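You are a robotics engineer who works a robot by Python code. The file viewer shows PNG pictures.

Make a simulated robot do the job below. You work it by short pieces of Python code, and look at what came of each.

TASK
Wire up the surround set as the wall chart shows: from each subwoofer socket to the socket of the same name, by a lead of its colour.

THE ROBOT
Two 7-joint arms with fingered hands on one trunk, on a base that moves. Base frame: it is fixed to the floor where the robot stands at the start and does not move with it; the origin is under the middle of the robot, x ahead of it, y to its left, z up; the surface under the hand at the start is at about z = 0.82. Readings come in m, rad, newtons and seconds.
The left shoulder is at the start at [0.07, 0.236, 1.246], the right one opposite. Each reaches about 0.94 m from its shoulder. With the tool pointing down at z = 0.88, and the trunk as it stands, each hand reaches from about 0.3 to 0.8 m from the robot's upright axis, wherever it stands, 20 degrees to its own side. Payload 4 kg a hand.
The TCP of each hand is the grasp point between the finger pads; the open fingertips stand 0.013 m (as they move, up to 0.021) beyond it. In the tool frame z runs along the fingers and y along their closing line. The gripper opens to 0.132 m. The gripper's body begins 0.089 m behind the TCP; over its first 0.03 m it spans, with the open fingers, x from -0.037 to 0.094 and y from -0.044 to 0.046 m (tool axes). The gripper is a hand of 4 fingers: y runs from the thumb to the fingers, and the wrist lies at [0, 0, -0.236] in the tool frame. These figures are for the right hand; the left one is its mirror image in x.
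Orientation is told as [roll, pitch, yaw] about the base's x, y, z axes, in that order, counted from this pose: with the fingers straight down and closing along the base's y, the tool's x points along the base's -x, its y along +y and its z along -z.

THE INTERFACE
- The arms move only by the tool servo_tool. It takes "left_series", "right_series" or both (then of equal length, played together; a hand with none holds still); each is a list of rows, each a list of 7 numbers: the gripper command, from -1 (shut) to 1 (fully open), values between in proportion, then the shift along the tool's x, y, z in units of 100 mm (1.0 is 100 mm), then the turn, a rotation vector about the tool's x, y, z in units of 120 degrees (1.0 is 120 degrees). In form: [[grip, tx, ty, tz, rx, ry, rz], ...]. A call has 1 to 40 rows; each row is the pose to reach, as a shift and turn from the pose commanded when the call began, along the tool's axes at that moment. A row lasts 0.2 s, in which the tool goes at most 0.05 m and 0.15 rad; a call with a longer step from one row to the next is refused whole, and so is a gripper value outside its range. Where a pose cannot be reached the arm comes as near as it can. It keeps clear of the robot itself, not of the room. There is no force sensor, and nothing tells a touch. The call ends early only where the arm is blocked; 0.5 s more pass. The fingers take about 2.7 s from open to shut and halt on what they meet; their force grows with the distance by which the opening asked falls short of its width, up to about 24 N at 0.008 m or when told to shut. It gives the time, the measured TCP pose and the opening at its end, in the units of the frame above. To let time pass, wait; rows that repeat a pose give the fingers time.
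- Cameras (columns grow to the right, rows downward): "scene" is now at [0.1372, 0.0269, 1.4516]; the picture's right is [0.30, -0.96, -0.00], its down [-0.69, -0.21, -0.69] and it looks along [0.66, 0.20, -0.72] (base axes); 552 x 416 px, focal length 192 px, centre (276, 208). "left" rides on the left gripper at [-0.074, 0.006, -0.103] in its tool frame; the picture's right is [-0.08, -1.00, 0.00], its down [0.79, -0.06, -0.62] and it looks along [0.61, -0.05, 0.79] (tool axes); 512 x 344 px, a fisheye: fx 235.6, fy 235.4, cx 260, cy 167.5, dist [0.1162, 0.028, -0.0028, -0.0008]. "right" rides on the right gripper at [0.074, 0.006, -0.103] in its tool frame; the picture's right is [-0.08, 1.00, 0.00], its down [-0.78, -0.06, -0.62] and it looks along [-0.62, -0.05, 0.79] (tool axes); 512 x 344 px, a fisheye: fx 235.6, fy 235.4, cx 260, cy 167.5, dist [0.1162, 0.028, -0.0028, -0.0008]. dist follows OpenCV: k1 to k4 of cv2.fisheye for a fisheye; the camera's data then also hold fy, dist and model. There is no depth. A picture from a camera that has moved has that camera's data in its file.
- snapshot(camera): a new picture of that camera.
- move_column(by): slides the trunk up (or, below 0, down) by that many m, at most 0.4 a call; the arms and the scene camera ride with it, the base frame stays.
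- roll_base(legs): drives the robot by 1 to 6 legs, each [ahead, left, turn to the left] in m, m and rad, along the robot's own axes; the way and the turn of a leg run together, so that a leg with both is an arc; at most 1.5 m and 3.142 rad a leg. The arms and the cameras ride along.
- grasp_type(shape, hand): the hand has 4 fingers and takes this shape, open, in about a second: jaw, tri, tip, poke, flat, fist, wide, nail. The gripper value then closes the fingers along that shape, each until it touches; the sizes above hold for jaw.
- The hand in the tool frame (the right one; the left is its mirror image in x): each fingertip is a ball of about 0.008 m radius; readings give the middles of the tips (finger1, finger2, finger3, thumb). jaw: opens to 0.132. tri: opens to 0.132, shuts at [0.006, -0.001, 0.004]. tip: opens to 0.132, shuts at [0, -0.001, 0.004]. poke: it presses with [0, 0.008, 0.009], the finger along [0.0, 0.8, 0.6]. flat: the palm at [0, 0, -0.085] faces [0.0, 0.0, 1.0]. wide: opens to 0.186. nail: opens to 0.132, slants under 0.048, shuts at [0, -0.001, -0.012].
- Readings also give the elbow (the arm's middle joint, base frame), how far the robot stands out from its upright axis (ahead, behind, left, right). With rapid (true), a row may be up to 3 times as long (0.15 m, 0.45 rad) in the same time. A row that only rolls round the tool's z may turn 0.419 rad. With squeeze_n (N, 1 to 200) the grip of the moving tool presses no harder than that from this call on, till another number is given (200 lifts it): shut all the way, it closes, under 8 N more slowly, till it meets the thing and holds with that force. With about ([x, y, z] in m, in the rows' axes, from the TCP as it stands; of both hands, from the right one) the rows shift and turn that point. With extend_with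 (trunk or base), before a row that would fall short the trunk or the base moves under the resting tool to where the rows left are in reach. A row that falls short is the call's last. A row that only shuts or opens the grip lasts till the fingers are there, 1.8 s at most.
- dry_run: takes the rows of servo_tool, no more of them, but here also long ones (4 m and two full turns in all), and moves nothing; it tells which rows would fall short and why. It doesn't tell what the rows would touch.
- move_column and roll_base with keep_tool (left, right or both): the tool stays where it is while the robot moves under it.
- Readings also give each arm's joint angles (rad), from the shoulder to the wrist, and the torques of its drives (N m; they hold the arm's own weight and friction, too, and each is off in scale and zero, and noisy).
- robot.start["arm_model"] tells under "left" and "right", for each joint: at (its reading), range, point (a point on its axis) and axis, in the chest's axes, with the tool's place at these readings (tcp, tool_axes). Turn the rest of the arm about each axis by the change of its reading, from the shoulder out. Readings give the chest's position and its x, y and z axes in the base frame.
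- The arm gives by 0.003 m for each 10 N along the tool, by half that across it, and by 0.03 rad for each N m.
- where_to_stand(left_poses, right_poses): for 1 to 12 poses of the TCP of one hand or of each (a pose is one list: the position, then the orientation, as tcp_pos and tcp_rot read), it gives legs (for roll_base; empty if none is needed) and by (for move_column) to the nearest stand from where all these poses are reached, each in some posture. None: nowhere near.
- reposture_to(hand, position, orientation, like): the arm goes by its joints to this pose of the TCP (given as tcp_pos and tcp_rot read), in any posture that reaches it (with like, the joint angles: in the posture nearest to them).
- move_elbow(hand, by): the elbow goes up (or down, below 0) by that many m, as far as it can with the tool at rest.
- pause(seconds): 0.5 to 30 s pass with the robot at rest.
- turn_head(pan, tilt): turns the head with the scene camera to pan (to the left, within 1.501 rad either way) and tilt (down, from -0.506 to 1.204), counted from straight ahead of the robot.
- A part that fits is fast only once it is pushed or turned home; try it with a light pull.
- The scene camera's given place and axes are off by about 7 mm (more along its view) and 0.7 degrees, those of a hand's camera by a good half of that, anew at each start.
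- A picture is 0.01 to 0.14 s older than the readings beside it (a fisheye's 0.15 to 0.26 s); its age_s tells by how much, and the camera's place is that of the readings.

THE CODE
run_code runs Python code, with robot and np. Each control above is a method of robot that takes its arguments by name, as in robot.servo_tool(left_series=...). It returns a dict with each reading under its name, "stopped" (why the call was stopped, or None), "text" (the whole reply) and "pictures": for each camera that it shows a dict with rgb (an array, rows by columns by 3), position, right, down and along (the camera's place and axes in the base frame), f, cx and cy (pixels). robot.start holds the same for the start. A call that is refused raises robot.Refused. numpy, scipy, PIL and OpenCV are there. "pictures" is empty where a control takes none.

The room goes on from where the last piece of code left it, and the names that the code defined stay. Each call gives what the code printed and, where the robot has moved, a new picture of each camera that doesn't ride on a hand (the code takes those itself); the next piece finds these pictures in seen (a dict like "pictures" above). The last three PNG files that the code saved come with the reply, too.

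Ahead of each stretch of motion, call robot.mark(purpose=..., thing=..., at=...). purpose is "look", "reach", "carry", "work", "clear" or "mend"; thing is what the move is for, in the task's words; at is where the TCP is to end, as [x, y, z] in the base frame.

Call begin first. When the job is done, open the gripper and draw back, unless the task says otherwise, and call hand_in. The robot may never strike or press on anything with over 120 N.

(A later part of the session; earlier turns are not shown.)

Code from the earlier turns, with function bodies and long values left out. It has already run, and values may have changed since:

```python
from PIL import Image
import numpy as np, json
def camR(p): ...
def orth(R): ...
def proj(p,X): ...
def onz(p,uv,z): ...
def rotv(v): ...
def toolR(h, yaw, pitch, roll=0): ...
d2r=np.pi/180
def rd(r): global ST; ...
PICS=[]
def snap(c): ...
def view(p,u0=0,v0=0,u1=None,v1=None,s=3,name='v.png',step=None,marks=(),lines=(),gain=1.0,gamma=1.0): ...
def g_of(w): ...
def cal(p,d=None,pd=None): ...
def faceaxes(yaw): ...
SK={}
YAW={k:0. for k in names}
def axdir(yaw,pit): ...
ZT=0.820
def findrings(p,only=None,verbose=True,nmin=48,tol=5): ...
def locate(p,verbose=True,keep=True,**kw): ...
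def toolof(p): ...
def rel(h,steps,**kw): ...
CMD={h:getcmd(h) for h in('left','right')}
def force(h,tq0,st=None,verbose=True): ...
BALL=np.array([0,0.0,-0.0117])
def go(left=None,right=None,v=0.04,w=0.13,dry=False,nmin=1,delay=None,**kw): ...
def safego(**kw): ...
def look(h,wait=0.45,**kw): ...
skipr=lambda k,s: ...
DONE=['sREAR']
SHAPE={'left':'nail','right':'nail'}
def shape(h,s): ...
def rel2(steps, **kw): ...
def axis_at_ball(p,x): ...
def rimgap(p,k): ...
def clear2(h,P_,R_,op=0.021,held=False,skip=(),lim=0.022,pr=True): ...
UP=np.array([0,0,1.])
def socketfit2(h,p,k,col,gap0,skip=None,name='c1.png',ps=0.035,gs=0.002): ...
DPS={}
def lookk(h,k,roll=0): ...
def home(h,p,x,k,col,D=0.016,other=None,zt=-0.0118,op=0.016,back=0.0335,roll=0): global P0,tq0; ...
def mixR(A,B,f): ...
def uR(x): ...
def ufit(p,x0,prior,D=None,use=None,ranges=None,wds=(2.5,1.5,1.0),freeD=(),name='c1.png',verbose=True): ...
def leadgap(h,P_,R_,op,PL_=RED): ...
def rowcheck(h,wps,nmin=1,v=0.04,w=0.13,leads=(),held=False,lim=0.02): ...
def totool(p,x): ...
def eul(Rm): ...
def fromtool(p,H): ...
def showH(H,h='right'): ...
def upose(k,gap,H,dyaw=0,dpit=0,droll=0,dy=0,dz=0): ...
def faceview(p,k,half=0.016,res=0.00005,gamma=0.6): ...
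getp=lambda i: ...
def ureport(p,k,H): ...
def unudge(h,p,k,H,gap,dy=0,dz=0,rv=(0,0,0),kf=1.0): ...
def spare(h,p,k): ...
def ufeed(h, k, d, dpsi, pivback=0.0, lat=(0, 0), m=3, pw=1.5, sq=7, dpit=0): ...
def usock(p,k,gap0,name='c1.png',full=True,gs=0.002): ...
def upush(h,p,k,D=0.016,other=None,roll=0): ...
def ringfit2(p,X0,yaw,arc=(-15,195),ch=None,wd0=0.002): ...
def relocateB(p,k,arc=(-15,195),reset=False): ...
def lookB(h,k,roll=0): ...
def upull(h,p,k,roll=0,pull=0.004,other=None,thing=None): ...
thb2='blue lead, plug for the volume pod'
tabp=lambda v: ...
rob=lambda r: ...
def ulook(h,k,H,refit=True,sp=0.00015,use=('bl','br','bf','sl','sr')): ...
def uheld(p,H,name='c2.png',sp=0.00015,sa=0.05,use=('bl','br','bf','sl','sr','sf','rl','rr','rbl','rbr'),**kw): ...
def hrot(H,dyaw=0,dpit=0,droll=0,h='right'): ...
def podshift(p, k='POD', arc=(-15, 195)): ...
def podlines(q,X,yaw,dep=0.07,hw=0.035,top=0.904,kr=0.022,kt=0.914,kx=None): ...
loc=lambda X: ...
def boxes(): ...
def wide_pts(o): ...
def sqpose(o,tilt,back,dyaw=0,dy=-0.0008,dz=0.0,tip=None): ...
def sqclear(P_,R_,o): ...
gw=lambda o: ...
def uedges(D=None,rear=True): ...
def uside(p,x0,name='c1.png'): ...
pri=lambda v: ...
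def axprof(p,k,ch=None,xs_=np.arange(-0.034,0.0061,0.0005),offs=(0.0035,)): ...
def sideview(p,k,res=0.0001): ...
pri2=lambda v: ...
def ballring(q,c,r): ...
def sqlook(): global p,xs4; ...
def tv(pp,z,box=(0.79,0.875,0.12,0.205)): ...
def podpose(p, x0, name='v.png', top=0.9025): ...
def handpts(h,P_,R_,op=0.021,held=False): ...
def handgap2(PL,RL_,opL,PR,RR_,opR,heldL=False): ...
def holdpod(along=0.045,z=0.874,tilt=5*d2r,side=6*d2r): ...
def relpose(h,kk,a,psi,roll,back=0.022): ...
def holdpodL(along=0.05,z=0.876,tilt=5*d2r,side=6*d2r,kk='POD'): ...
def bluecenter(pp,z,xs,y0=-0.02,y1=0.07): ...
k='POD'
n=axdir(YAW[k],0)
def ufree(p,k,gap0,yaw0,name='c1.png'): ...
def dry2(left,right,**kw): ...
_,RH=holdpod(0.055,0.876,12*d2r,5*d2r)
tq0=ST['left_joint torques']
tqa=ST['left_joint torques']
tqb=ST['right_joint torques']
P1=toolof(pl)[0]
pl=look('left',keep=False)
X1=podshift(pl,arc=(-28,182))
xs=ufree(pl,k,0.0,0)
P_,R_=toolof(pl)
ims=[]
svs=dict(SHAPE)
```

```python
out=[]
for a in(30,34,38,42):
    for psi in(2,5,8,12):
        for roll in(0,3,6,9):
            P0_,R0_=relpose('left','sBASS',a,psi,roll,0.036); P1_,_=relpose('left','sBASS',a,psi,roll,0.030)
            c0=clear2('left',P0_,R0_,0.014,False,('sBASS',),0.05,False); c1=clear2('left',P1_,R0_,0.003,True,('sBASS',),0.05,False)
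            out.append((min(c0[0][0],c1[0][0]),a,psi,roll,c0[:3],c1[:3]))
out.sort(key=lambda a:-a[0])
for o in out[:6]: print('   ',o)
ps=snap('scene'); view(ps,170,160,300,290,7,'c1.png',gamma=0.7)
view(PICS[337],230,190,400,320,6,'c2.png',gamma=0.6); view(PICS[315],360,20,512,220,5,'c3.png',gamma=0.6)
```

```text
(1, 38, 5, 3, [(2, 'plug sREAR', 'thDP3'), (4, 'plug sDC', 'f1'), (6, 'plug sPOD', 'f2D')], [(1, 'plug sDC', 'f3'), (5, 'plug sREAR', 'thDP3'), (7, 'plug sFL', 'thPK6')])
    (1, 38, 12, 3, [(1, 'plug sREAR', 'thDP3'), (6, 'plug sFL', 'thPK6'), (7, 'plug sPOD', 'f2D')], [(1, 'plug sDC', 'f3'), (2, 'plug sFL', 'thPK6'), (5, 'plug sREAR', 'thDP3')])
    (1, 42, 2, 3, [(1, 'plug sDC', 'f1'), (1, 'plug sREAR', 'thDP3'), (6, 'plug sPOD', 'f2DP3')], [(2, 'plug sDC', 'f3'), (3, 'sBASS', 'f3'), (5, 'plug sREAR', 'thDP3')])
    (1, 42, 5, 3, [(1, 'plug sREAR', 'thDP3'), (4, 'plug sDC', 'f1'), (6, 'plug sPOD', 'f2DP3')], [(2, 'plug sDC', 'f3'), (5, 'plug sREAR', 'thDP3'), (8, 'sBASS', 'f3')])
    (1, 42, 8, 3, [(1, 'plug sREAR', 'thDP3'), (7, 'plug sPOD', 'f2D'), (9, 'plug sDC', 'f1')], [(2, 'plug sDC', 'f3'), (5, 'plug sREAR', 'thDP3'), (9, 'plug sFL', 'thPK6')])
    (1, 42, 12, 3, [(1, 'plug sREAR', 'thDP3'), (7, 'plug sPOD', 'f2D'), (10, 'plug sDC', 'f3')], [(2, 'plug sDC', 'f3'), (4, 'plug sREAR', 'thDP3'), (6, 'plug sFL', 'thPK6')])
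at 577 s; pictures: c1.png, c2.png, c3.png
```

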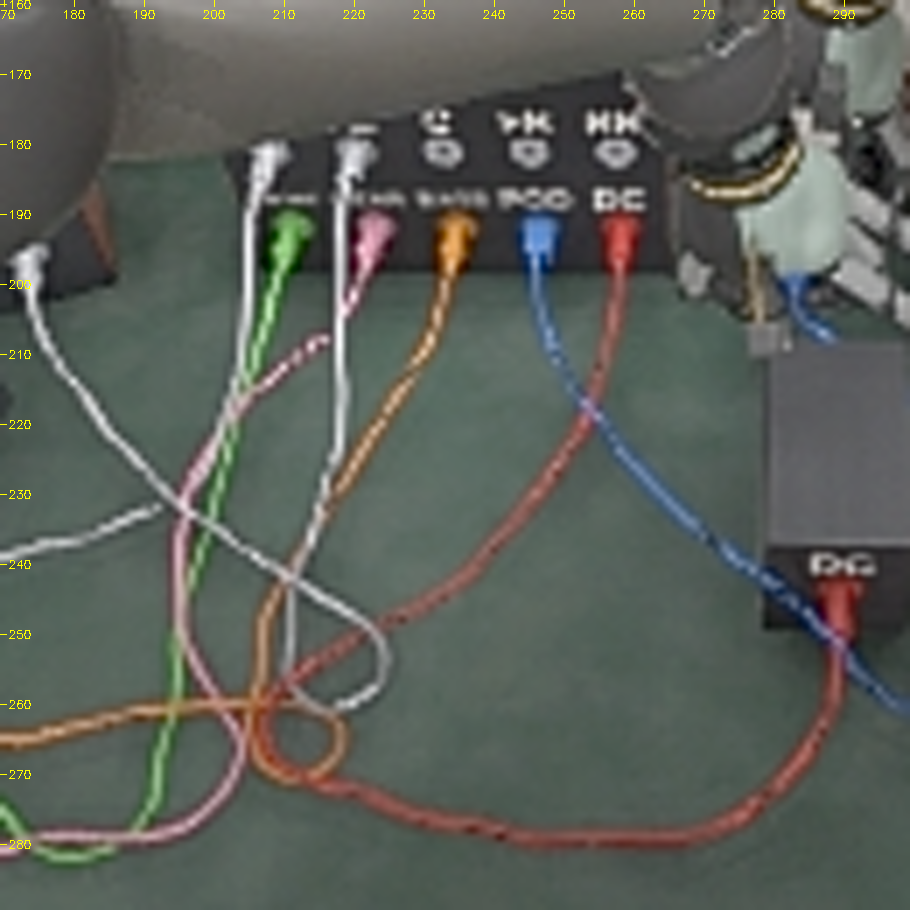

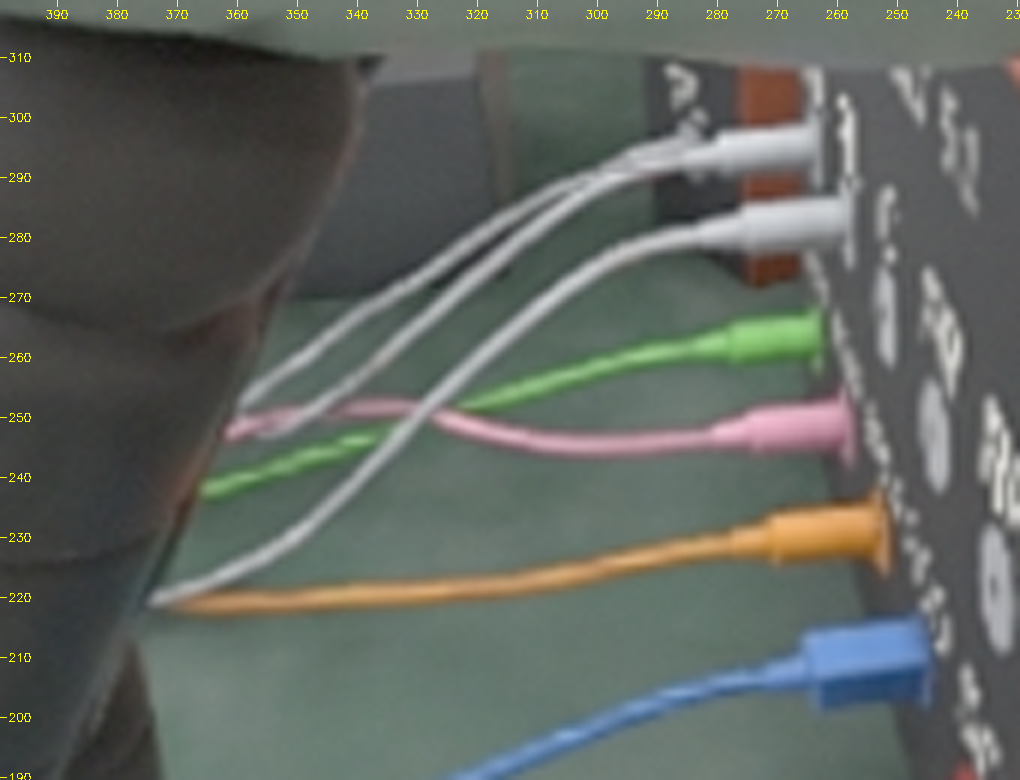

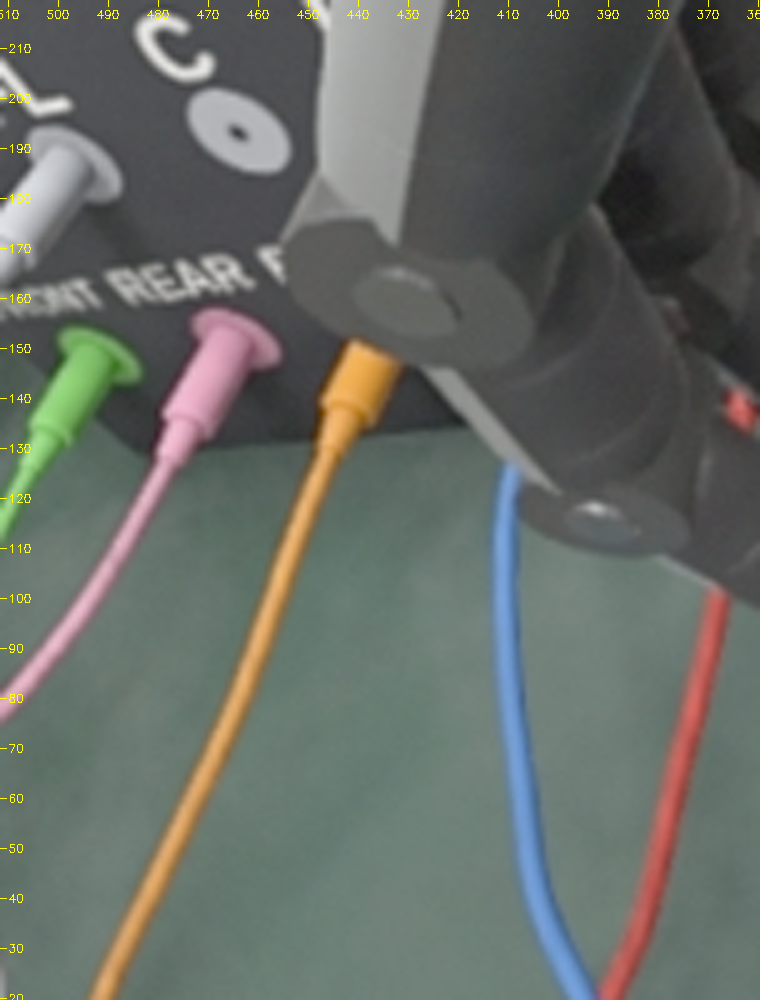

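```python
robot.mark(purpose='clear',thing=thb2,at=[float(a) for a in CMD['left'][0]+np.array([-0.012,0.006,0.035])])
r=rel2({'left':[(g_of(0.018),n*0.002)]*2,'right':[(g_of(0.079),(0,0.0005,0))]*2},squeeze_n=20)
kk='sBASS'; aB,psB,roB=38,8,3
PB,RB=relpose('left',kk,aB,psB,roB,0.0375); HB=PB-RB[:,2]*0.035+np.array([0,-0.012,0.016])
PLn,RLn=CMD['left']; PRn,RRn=CMD['right']
wL=[(PLn+np.array([-0.010,0.004,0.035]),RLn),(np.array([0.795,0.20,0.935]),mixR(RLn,RB,0.15),g_of(0.014)),(np.array([0.795,0.30,0.93]),mixR(RLn,RB,0.8)),(HB,RB)]
RD0=toolR('right',8*d2r,20*d2r); PD0=np.array([0.795,0.06,0.975])
wR=[(PRn+np.array([-0.003,-0.001,0.033]),mixR(RRn,RH,0.4)),(PRn+np.array([-0.014,-0.004,0.072]),RH),(np.array([0.845,0.12,0.99]),toolR('right',115*d2r,0)),(np.array([0.81,0.08,0.985]),rotv([0,-12*d2r,0])@toolR('right',55*d2r,0)),(PD0,RD0)]
rowcheck('left',wL); rowcheck('right',wR,w=0.145)
r=go(left=wL,right=wR,w=0.145,dry=True)
```

```text
left 2 rows; err mm [1.1 1.  0.3] open 0.018 stopped None
right 2 rows; err mm [-0.4 -0.7  1.7] open 0.0782 stopped None
left 9 rows {'plug POD': (7.0, 'th', 0), 'plug sFL': (8.0, 'thDP6', 8)}
right 25 rows {'POD': (4.0, 'th', 0), 'C': (10.0, 'f1P', 1), 'sBASS': (11.0, 'thP', 0), 'knob': (14.0, 'th', 0)}
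25 rows; every row is in reach
left
  least gap between hands 0.001
at 579 s; pictures: scene
```

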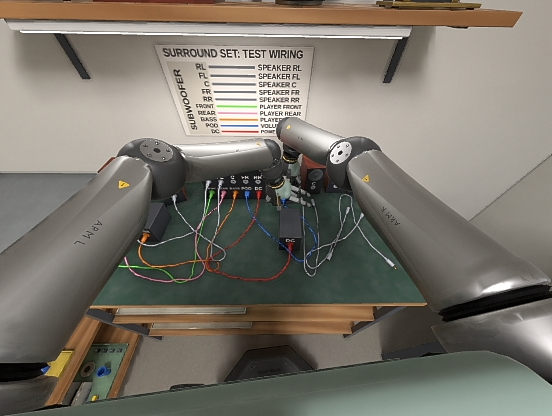

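```python
r=go(left=wL,right=wR,w=0.145,dry=True,delay={'right':3})
if 'every row' in r['text']:
    robot.mark(purpose='reach',thing='orange lead, plug at the subwoofer',at=[float(a) for a in HB])
    r=go(left=wL,right=wR,w=0.145,delay={'right':3})
    shape('right','nail')
    pl=look('left',keep=False); view(pl,0,0,512,344,2.2,'c1.png',gamma=0.7)
    p=look('right',keep=False); view(p,0,0,512,344,2.2,'c2.png',gamma=0.7,lines=podlines(cal(p),SK['POD'],YAW['POD'],0.1,0.033,0.9025,0.0235,0.917))
```

```text
28 rows; every row is in reach
left
  least gap between hands 0.004
left 28 rows; err mm [ 0.7  0.8 -0.1] mrad [ 6. -1. -2.] open 0.0138 tq [29.15, 0.29, 8.25, -1.78, 1.01, -0.39, -0.17] stopped None
right 28 rows; err mm [ 1.2 -0.4 -0.1] mrad [7. 0. 7.] open 0.0782 tq [20.08, -3.14, 10.57, -0.37, 0.14, 0.13, 0.22] stopped None
right nail open 0.1314 t 586.0
pic 349 pd [-0.8 -0.   0.4 -0.2 -0.1 -0.1] {'sBASS': [0.0, -0.2], 'sC': [-0.1, 0.1], 'sDC': [-0.2, 0.0], 'sFR': [-0.0, 0.1], 'sREAR': [0.2, -0.1]}
pic 350 pd [ 0.2  0.6 -0.2  0.2  0.   1.2] {'C': [0.1, 0.0], 'FR': [0.0, -0.0], 'RR': [0.0, 0.1], 'sC': [-0.0, -0.0]}
at 586 s; pictures: scene, c1.png, c2.png
```

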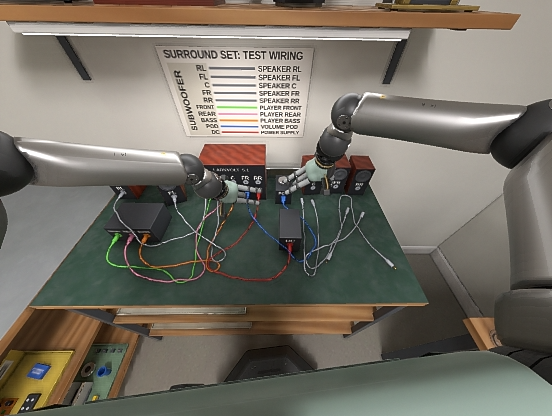

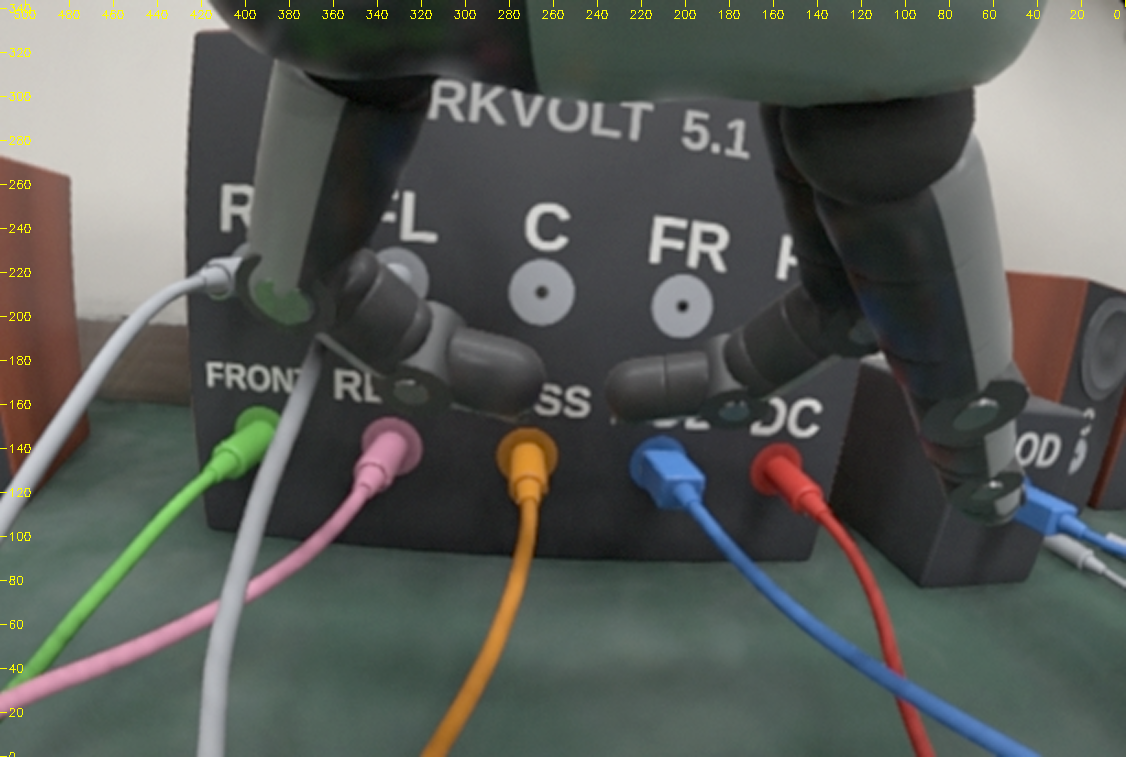

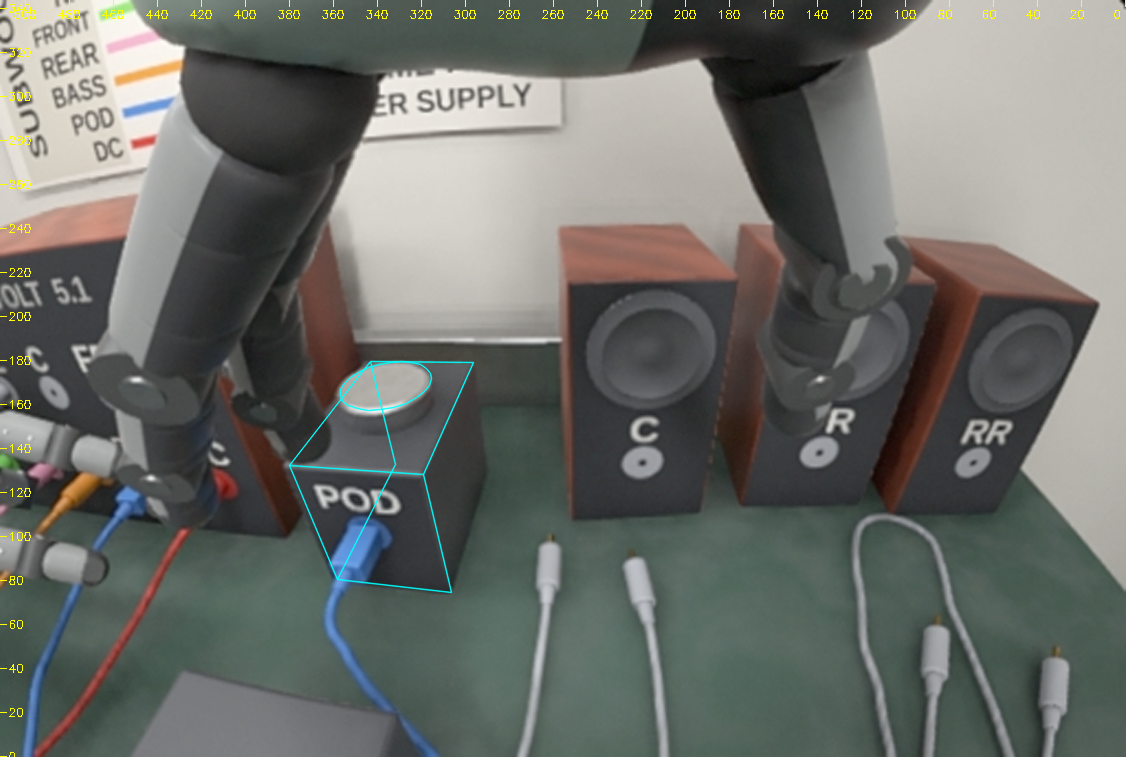

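```python
def ray(pp,uv):
    q=cal(pp); X=onz(q,np.array(uv,float),q['position'][2]-0.3 if True else 0); d=X-q['position']; return q['position'],d/np.linalg.norm(d)
def tripoly(pa,A,pb,B,zr=(0.82,0.95)):
    B=np.array(B,float); t=np.linspace(0,len(B)-1,200); Bd=np.c_[np.interp(t,range(len(B)),B[:,0]),np.interp(t,range(len(B)),B[:,1])]; out=[]
    for uv in A:
        zs=np.linspace(zr[0],min(zr[1],cal(pa)['position'][2]-0.002),400); X=np.array([onz(cal(pa),np.array(uv,float),z) for z in zs]); U=proj(cal(pb),X); d=np.linalg.norm(U[:,None]-Bd[None],axis=2).min(1); j=np.nanargmin(d); out.append(np.r_[X[j],d[j]])
    return np.array(out)
G=tripoly(PICS[337],[(281,280.5),(295,278),(305,272),(315,262),(328,250),(338,240),(350,229)],pl,[(338,218),(355,205),(366,185),(377,150),(392,115),(404,80),(411,45),(416,5)])
print(G.round(3)); GFL=np.r_[[SK['sFL']-np.array([0.026,0,0])],G[:,:3]]
for dz,dy,dx in((0,0,0),(0.011,0,0),(0.016,-0.012,-0.003),(0.02,-0.026,-0.006),(0.035,-0.028,-0.015)):
    P_=PB+np.array([dx,dy,dz]); print(dz,dy,leadgap('left',P_,RB,0.014,GFL),end=' '); clear2('left',P_,RB,0.014)
print(leadgap('left',HB,RB,0.014,GFL))
```

```text
Traceback (most recent call last):
  File "code2", line 29, in onz
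    d=ray(p,uv); return p['position']+d*(z-p['position'][2])/d[2]
  File "code393", line 3, in ray
    q=cal(pp); X=onz(q,np.array(uv,float),q['position'][2]-0.3 if True else 0); d=X-q['position']; return q['position'],d/np.linalg.norm(d)
  File "code12", line 8, in cal
    R=orth(camR(p)); q=dict(p); q['position']=p['position']+R@d[:3]+pd[:3]; R2=rotv(pd[3:])@R@rotv(d[3:])
  File "code2", line 7, in orth
    u,s,vt=np.linalg.svd(R); return u@vt
           ~~~~~~~~~~~~~^^^
RecursionError: maximum recursion depth exceeded
at 586 s; pictures: none, as the robot has not moved
```

```python
def ray(p,uv):
    u,v=uv
    if p.get('model')=='fisheye':
        a=(u-p['cx'])/p['f']; b=(v-p['cy'])/p['fy']; td=np.hypot(a,b); k=p['dist']; th=td
        for _ in range(20):
            f=th*(1+k[0]*th**2+k[1]*th**4+k[2]*th**6+k[3]*th**8)-td
            df=1+3*k[0]*th**2+5*k[1]*th**4+7*k[2]*th**6+9*k[3]*th**8
            th-=f/df
        d=np.array([a/max(td,1e-12)*np.sin(th),b/max(td,1e-12)*np.sin(th),np.cos(th)])
    else:
        d=np.array([(u-p['cx'])/p['f'],(v-p['cy'])/p['f'],1.]); d/=np.linalg.norm(d)
    return orth(camR(p))@d
def tripoly(pa,A,pb,B,sr=(0.05,0.9)):
    B=np.array(B,float); t=np.linspace(0,len(B)-1,300); Bd=np.c_[np.interp(t,range(len(B)),B[:,0]),np.interp(t,range(len(B)),B[:,1])]; out=[]; qa,qb=cal(pa),cal(pb)
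    for uv in A:
        X=qa['position']+np.linspace(*sr,1200)[:,None]*ray(qa,uv); X=X[X[:,2]>ZT]; U=proj(qb,X); d=np.linalg.norm(U[:,None]-Bd[None],axis=2).min(1); j=np.nanargmin(d); out.append(np.r_[X[j],d[j]])
    return np.array(out)
G=tripoly(PICS[337],[(281,280.5),(295,278),(305,272),(315,262),(328,250),(338,240),(350,229)],pl,[(338,218),(355,205),(366,185),(377,150),(392,115),(404,80),(411,45),(416,5)])
print(G.round(3)); GFL=np.r_[[SK['sFL']-np.array([0.026,0,0])],G[:,:3]]
for dz,dy,dx in((0,0,0),(0.011,0,0),(0.016,-0.012,-0.003),(0.02,-0.026,-0.006),(0.035,-0.028,-0.015)):
    P_=PB+np.array([dx,dy,dz]); print(dz,dy,leadgap('left',P_,RB,0.014,GFL),end=' '); clear2('left',P_,RB,0.014)
print(leadgap('left',HB,RB,0.014,GFL))
```

```text
[[8.39000e-01 4.13000e-01 9.24000e-01 1.03000e-01]
 [8.18000e-01 4.10000e-01 9.23000e-01 1.49000e-01]
 [8.02000e-01 4.12000e-01 9.14000e-01 2.20000e-01]
 [7.85000e-01 4.12000e-01 8.99000e-01 7.60000e-02]
 [7.61000e-01 4.14000e-01 8.80000e-01 4.70000e-02]
 [7.42000e-01 4.10000e-01 8.66000e-01 7.76300e+00]
 [7.22000e-01 3.92000e-01 8.60000e-01 1.00311e+02]]
0 0 (np.float64(-8.4), 'thPK6') clear plug sREAR thDP3 2 | plug sBASS f2 4 | plug sPOD f2D 7 | plug sDC f3 9 | plug sFL thPK3 10
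0.011 0 (np.float64(-11.0), 'thPK3') clear plug sFL thPK3 2 | plug sBASS th 7 | plug sDC f1 9 | plug sREAR thD 9 | plug sPOD f2D 13
0.016 -0.012 (np.float64(-3.6), 'thPK3') clear plug sBASS th 4 | plug sFL thP 5 | plug sPOD f2D 12 | plug sDC f1 15 | plug sREAR thD 21
0.02 -0.026 (np.float64(7.7), 'thP') clear plug sBASS th 9 | plug sPOD f2 11 | plug sFL thP 12
0.035 -0.028 (np.float64(9.1), 'thP') clear plug sFL thP 14
(np.float64(0.9), 'thDP6')
at 586 s; pictures: none, as the robot has not moved
```

```python
h='left'; k='sBASS'; n=axdir(YAW[k],0); _,e1,e2=faceaxes(YAW[k])
off=toolof(pl)[0]-CMD[h][0]; print((off*1000).round(1)); PBc=PB-0.5*off+n*0.0005
wL=[(PBc+np.array([-0.012,-0.021,0.026]),RB),(PBc+np.array([-0.003,-0.014,0.016]),RB),(PBc+np.array([-0.001,-0.002,0.011]),RB),(PBc,RB)]
robot.mark(purpose='reach',thing='orange lead, plug at the subwoofer',at=[float(a) for a in PBc])
rowcheck(h,wL,v=0.011,leads=[GFL]); r=safego(left=wL,v=0.011)
print(DPS.keys())
pl=lookk(h,k,roB*d2r); x,sc=socketfit2(h,pl,k,'orange',0.002,skip=skipr); axis_at_ball(pl,x); rimgap(pl,k); view(pl,130,60,400,260,4,'c2.png',gamma=0.7); print(ST['left_fingertips'])
```

```text
[-0.6  1.2 -0.1]
left 8 rows {'plug sFL': (2.0, 'thPK3', 5), 'lead0': (-11.5, 'thPK3', 5), 'plug sBASS': (3.0, 'th', 4), 'plug sPOD': (6.0, 'f2D', 7), 'plug sDC': (8.0, 'f3', 7), 'plug sREAR': (2.0, 'thDP3', 7)}
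8 rows; every row is in reach
left
left 8 rows; err mm [ 0.4 -0.8  0.8] mrad [ 6. -1. -2.] open 0.0137 tq [30.21, 0.76, 7.84, -2.25, 1.18, -0.47, -0.13] stopped None
dict_keys(['red', 'grey'])
pic 351 ring [255.9 181.6] n 50 others ['POD', 'sC', 'sFR'] pd [-0.5  0.7 -0.  -0.8 -0.5  3.2] dist 158.5 by size 160.7
socket fit: score 37 of 47, gap 3.6 mm, yaw -1.2 pitch -0.6
axis at ball plane [  0.   -0.8 -11.9] ball behind shoulder 33.0
from v 181 [100 112 116 117 117 116 114 115 110  76  49  45  48  50  51  53  52  34  21  19  20  21  21  21]
[[-0.023, 0.1016, -0.0118], [-0.0002, 0.0148, -0.0109], [0.0226, 0.1026, -0.0127], [0.0002, -0.0165, -0.0119]]
at 589 s; pictures: scene, c1.png, c2.png
```

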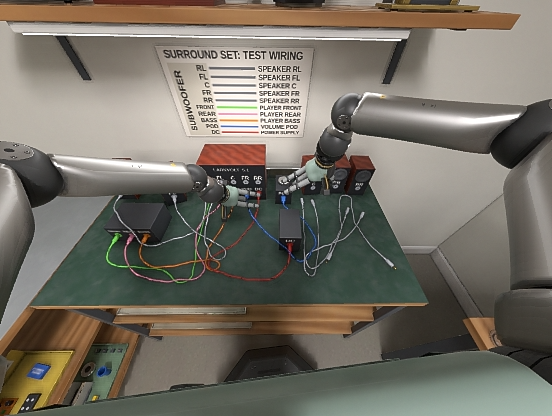

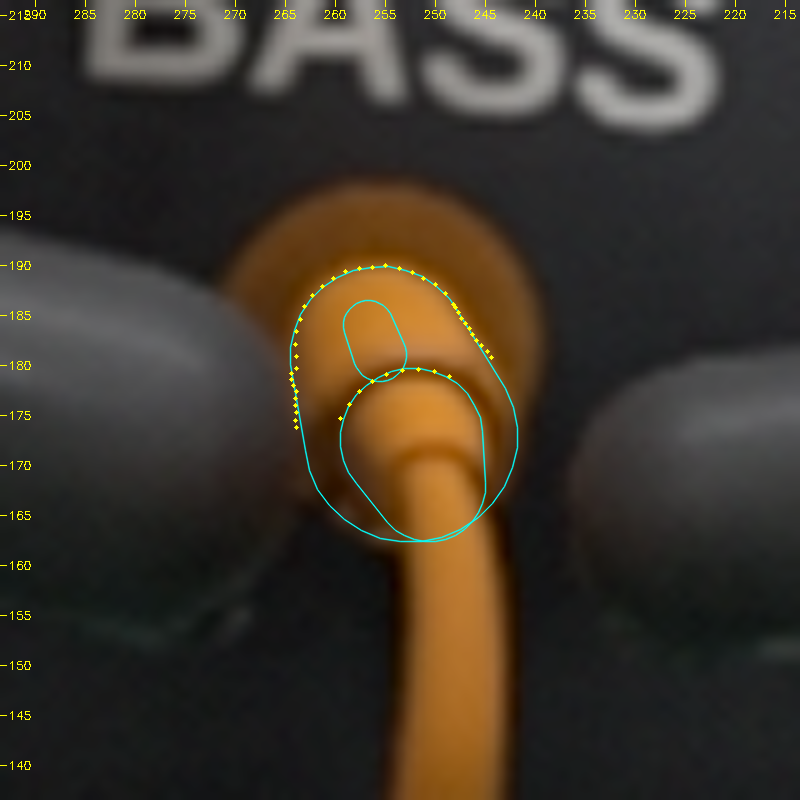

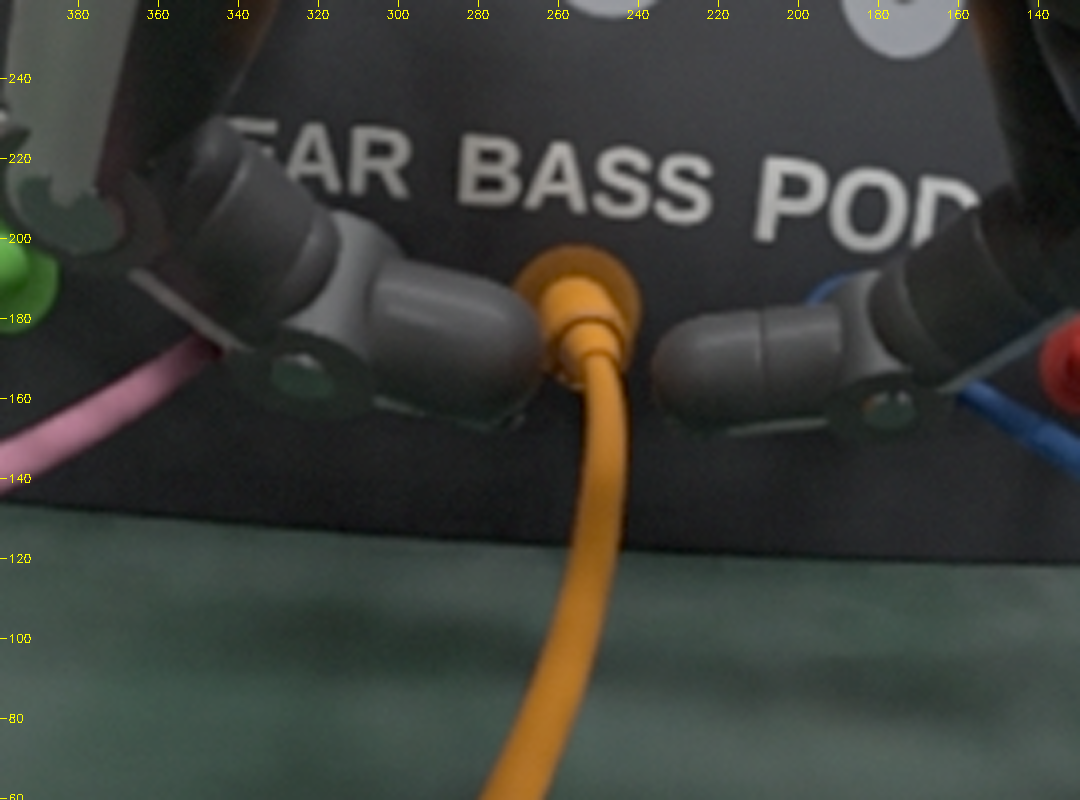

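```python
robot.mark(purpose='work',thing='orange lead, plug at the subwoofer',at=[float(a) for a in PBc+n*0.005])
x_=x.copy(); x_[0]+=0.0016
pl,ok=home(h,pl,x_,k,'orange',D=0.0145,op=0.014,back=0.0345,roll=roB*d2r); print(ok)
view(pl,130,60,400,260,4,'c2.png',gamma=0.7); print(ST['left_fingertips']); spare(h,pl,k)
```

```text
axis at ball plane [  0.   -0.8 -12. ] ball behind shoulder 34.6
shift [0.1 0.2 0.1]
left 1 rows; err mm [-0.2  0.7  1.6] mrad [ 3. -2.  0.] open 0.0013 tq [31.42, 1.05, 8.62, -2.61, 1.32, -0.75, -0.14] stopped None
pic 352 ring [256.7 181.8] n 42 others ['POD', 'sC', 'sFR'] pd [-0.2 -0.4 -0.5 -0.9 -0.   2.6] dist 158.6 by size 162.1
socket fit: score 19 of 24, gap 0.5 mm, yaw 2.2 pitch 0.9
axis at ball plane [ -0.    0.8 -10.7] ball behind shoulder 36.4
back to axis [-0.   0.3 -0.3]
left 6 rows; err mm [-12.   -0.5  -1.7] open 0.0037 stopped None
force on world N [23.6 -3.   0. ] res [ 3.21 -1.38  0.22 -3.79 -0.1   0.46 -0.07]
pic 353 ring [255.  185.1] n 44 others ['POD', 'sC', 'sFRONT'] pd [-0.2 -0.6  0.3 -0.5 -0.5  3.2] dist 155.1 by size 158.2
socket fit: score 27 of 29, gap -1.1 mm, yaw -0.4 pitch -1.0
axis at ball plane [  0.    0.3 -15.3] ball behind shoulder 34.8
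from v 185 [ 60  88 112 124 127 126 125 124 120 100  60  47  51  53  55  55  47  30  20  20  22  22  22  21]
travel [ 3.   0.7 -2.6] ball from face 33.8
False
[[-0.023, 0.0807, 0.0026], [0.0002, 0.0078, -0.013], [0.0226, 0.0783, 0.0035], [0.0003, -0.0092, -0.0151]]
spare tips [[-23.0, 80.7, 2.6], [22.6, 78.3, 3.5]] front gap mm [46.2  9.6] world [[0.818, 0.283, 0.841], [0.855, 0.281, 0.868]]
at 593 s; pictures: scene, v.png, c1.png, c2.png
```

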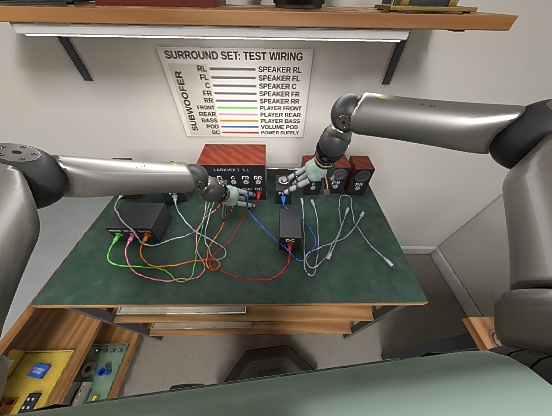

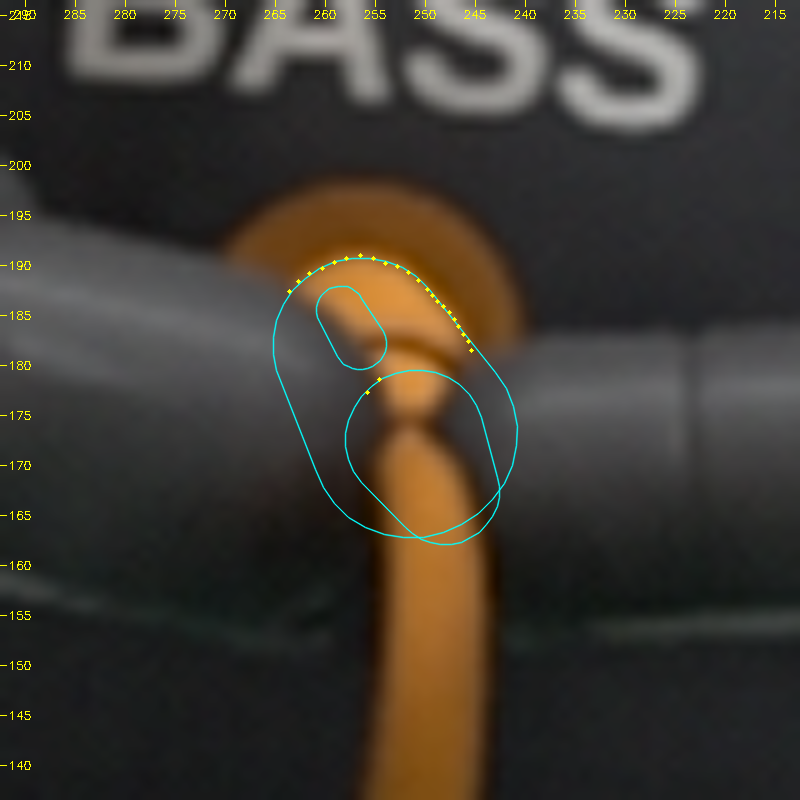

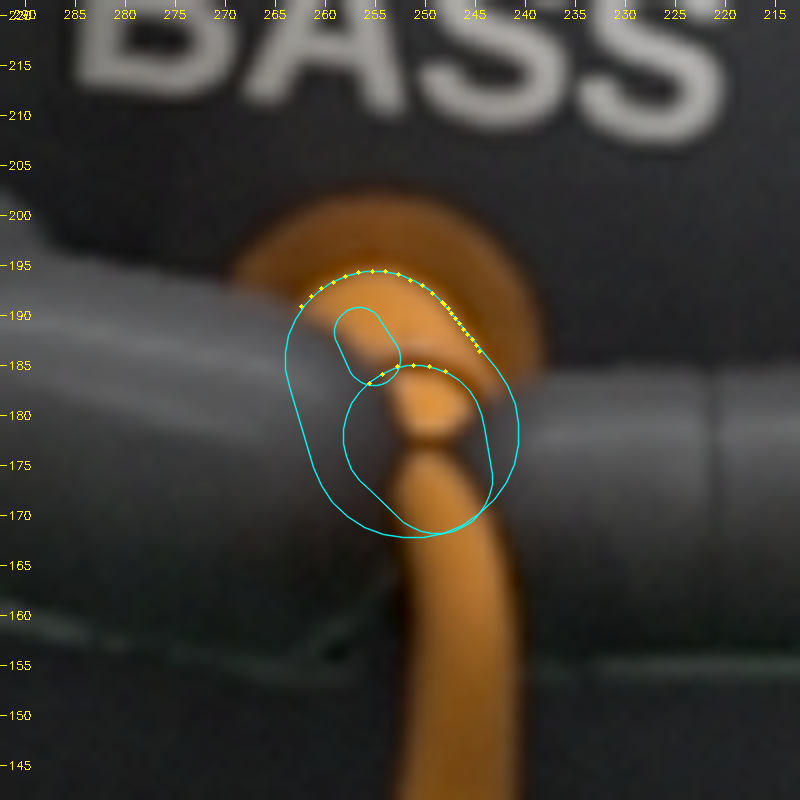

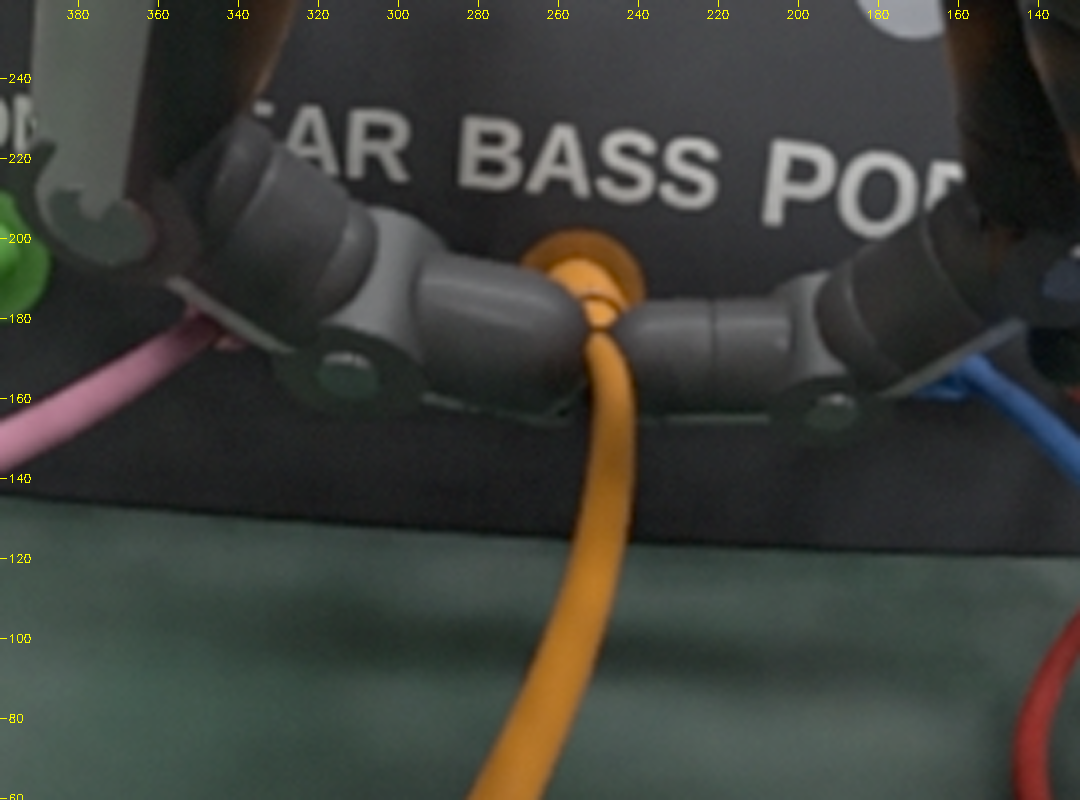

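```python
PLi=np.array([0.70,0.42,1.02]); RLi=toolR('left',0,22*d2r)
robot.mark(purpose='clear',thing='orange lead, plug at the subwoofer',at=[float(a) for a in PLi])
r=rel('left',[(-1,-n*0.007),(g_of(0.014),-n*0.0125),(g_of(0.014),-n*0.0145)])
P_,R_=CMD['left']; print(((P_-PBc)*1000).round(1))
wL=[(P_+np.array([-0.002,-0.002,0.012]),RB),(P_+np.array([-0.005,-0.014,0.018]),RB),(P_+np.array([-0.022,-0.022,0.042]),RB),(P_+np.array([-0.06,-0.01,0.10]),mixR(RB,RLi,0.5)),(PLi,RLi,g_of(0.02))]
kk='sDC'; aD,psD,roD=26,12,12; PD,RD=relpose('right',kk,aD,psD,roD,0.036); HD=PD-RD[:,2]*0.04+UP*0.01
wR=[(np.array([0.80,0.17,0.965]),mixR(CMD['right'][1],RD,0.6),g_of(0.016)),(HD+np.array([-0.006,-0.012,0.025]),RD),(HD,RD)]
rowcheck('left',wL,v=0.025,leads=[GFL]); rowcheck('right',wR,v=0.025)
r=go(left=wL,right=wR,v=0.025,dry=True,delay={'right':4})
```

```text
left 3 rows; err mm [-0.9  0.9  1. ] mrad [ 8. -2. -1.] open 0.0139 tq [29.38, 1.06, 6.97, -1.34, 0.77, -0.39, -0.06] stopped None
[-0.   0.3 -0.3]
left 12 rows {'plug sFL': (4.0, 'thPK3', 0), 'plug sBASS': (5.0, 'th', 0), 'plug sREAR': (7.0, 'thD', 0), 'plug sDC': (9.0, 'f1', 0), 'plug sPOD': (10.0, 'f2D', 0), 'lead0': (-8.6, 'thPK3', 0)}
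right 11 rows {'POD': (17.0, 'thD', 9)}
15 rows; every row is in reach
left
  least gap between hands 0.03
at 595 s; pictures: scene
```

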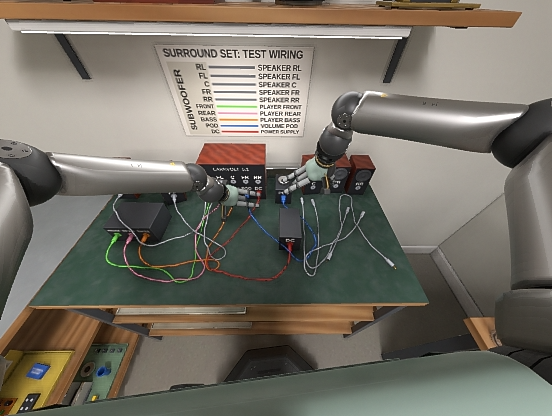

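```python
pl=lookk('left','sBASS',roB*d2r); view(pl,0,20,400,280,2.8,'c1.png',gamma=0.7); spare('left',pl,'sBASS')
p=look('right',keep=False); view(p,380,0,512,200,5,'c2.png',gamma=0.7)
```

```text
pic 354 ring [255.9 181.5] n 50 others ['POD', 'sC', 'sFR'] pd [ 0.4 -1.3 -0.4 -0.9 -0.2  2.4] dist 158.4 by size 161.3
spare tips [[-22.4, 103.2, -12.3], [22.5, 102.4, -12.1]] front gap mm [60.2 25. ] world [[0.804, 0.262, 0.856], [0.839, 0.259, 0.884]]
pic 355 pd [ 0.6  0.1 -0.2  0.1 -0.3  1.2] {'C': [0.1, -0.0], 'FR': [0.1, -0.1], 'POD': [-1.3, 1.6], 'RR': [0.0, 0.0], 'sC': [0.1, -0.1], 'sDC': [0.2, -0.3]}
at 595 s; pictures: c1.png, c2.png
```

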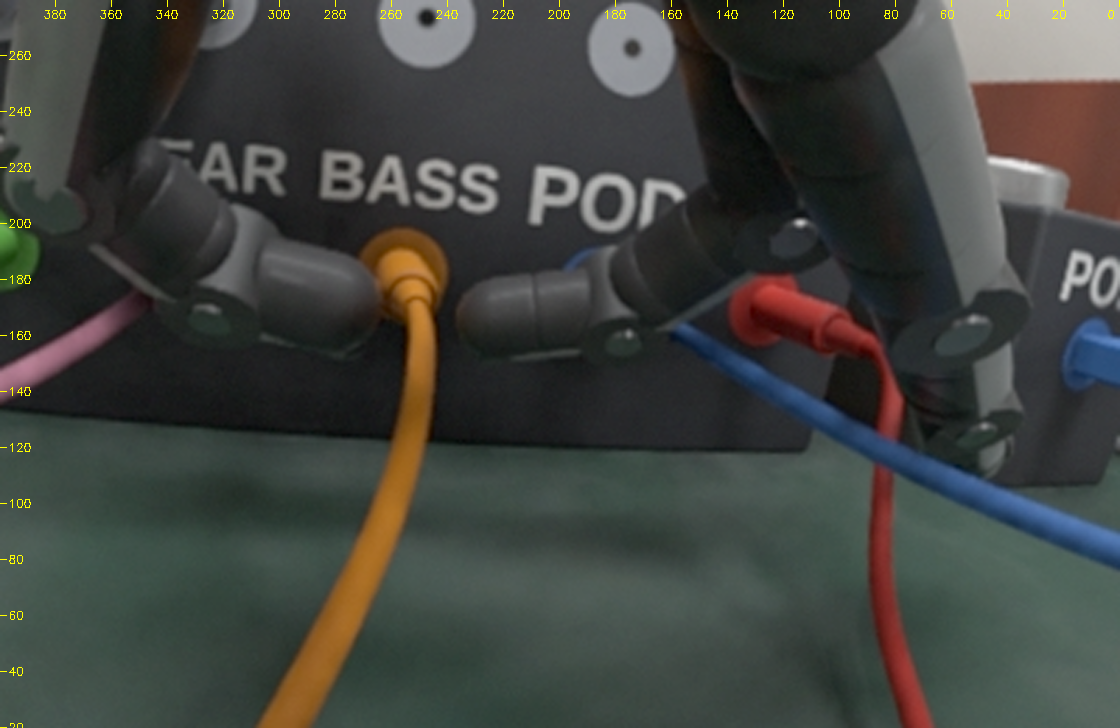

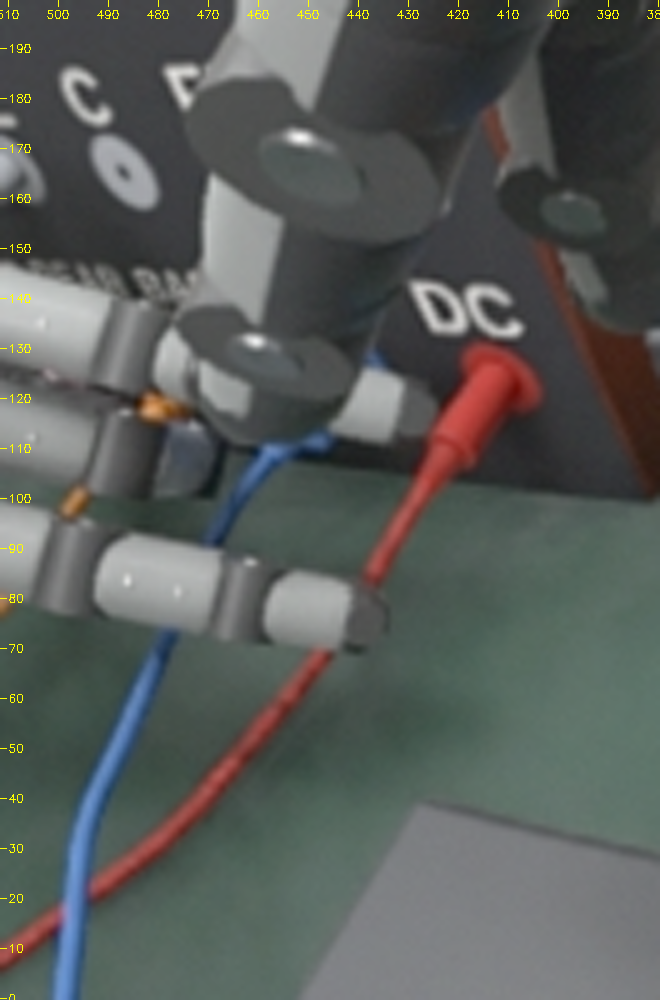

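```python
thr='red lead, plug at the subwoofer'
robot.mark(purpose='reach',thing=thr,at=[float(a) for a in HD])
r=go(left=wL,right=wR,v=0.025,delay={'right':4})
h='right'; k='sDC'; n=axdir(YAW[k],0); _,e1,e2=faceaxes(YAW[k])
p=look(h,keep=False); view(p,60,20,512,300,2.5,'c1.png',gamma=0.7,marks=[proj(cal(p),SK[k]-n*0.036)[0]])
```

```text
left 15 rows; err mm [-1.   0.7  1.5] mrad [ 2. -2. -2.] open 0.0177 tq [24.35, -0.91, 8.55, -3.22, 0.5, -0.33, -0.09] stopped None
right 15 rows; err mm [ 1.1 -0.2  1.3] mrad [ 2. -1.  2.] open 0.0162 tq [22.35, -1.13, 10.84, 0.51, 0.7, 0.14, 0.23] stopped None
pic 356 pd [-1.1  0.3  0.4 -1.2  0.2  2.9] {'POD': [-0.1, 1.5], 'sBASS': [0.2, -0.1], 'sDC': [-0.1, -0.3], 'sFR': [0.3, -0.1], 'sREAR': [0.3, -0.1], 'sRR': [-0.1, -0.1]}
at 599 s; pictures: scene, c1.png
```

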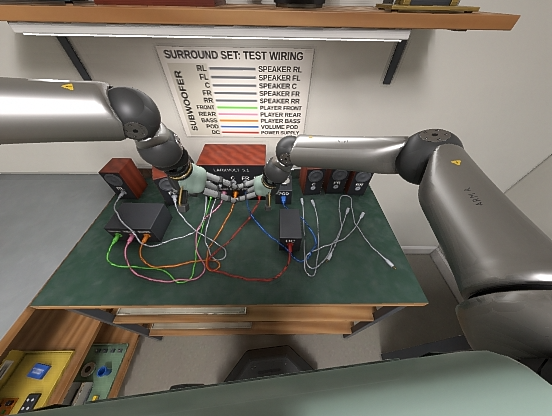

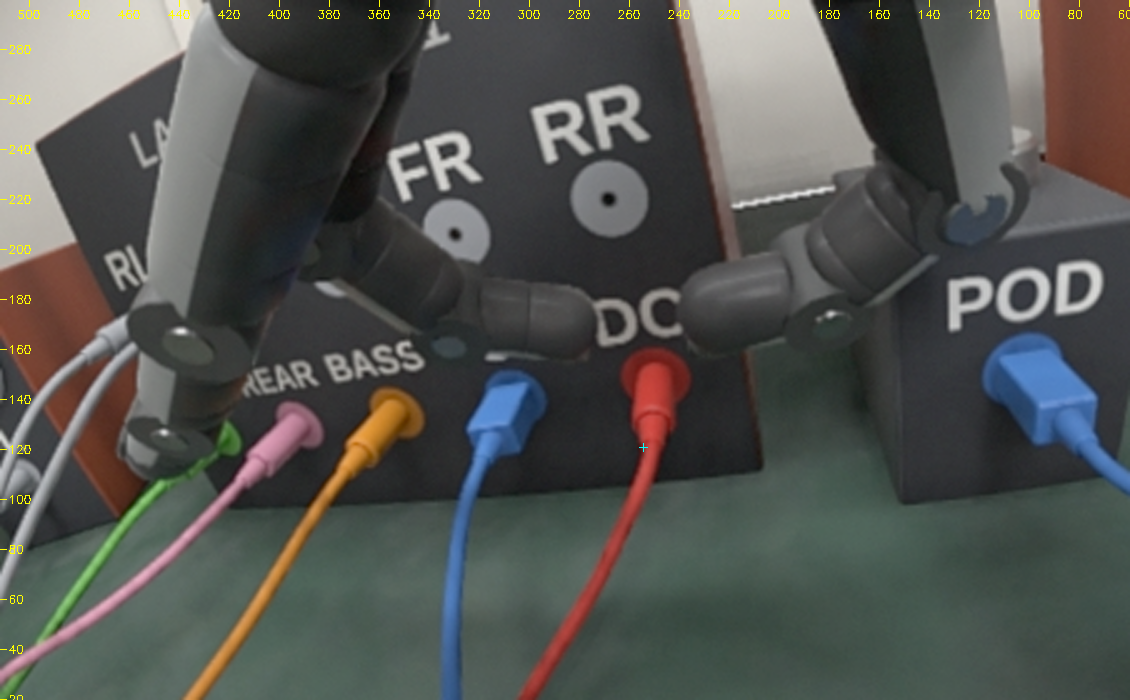

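```python
_fr0=findrings; NORING={'POD'}
def findrings(p,only=None,**kw): return _fr0(p,only=[a for a in (only or SK) if a not in NORING],**kw)
p=locate(p,keep=False); off=toolof(p)[0]-CMD[h][0]; print((off*1000).round(1)); PDc=PD-0.5*off-e1*0.0007+UP*0.0003
wR=[(PDc-RD[:,2]*0.018+UP*0.004,RD),(PDc,RD)]
robot.mark(purpose='reach',thing=thr,at=[float(a) for a in PDc])
rowcheck(h,wR,v=0.018); r=safego(right=wR,v=0.018)
p=lookk(h,k,roD*d2r); x,sc=socketfit2(h,p,k,'red',0.001,skip=skipr); axis_at_ball(p,x); rimgap(p,k)
```

```text
pic 356 pd [-1.4  0.4  0.3  0.1  0.2  1.3] {'sBASS': [0.1, -0.0], 'sDC': [-0.1, -0.0], 'sFR': [0.2, -0.1], 'sREAR': [0.2, -0.2], 'sRR': [-0.1, 0.1]}
[-0.6  0.5  1.3]
right 5 rows {'POD': (9.0, 'thP', 4), 'plug sDC': (3.0, 'f2', 4), 'plug sPOD': (12.0, 'f2D', 4), 'plug sBASS': (18.0, 'f1', 4)}
5 rows; every row is in reach
right
right 5 rows; err mm [0.6 1.6 1.2] mrad [ 0. -1.  1.] open 0.0161 tq [23.59, -1.28, 10.28, 0.83, 0.73, 0.06, 0.32] stopped None
pic 357 ring [251.4 196.6] n 60 others ['sRR'] pd [-0.8 -0.5 -0.6 -0.2  0.6 -0.3] dist 154.9 by size 156.6
socket fit: score 41 of 48, gap 0.3 mm, yaw 4.0 pitch -0.0
axis at ball plane [  0.   -2.6 -13. ] ball behind shoulder 35.3
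from v 196 [75 74 74 73 72 71 69 69 68 54 35 28 29 30 32 34 32 25 18 18 19 19 18 20]
at 600 s; pictures: scene, c1.png
```

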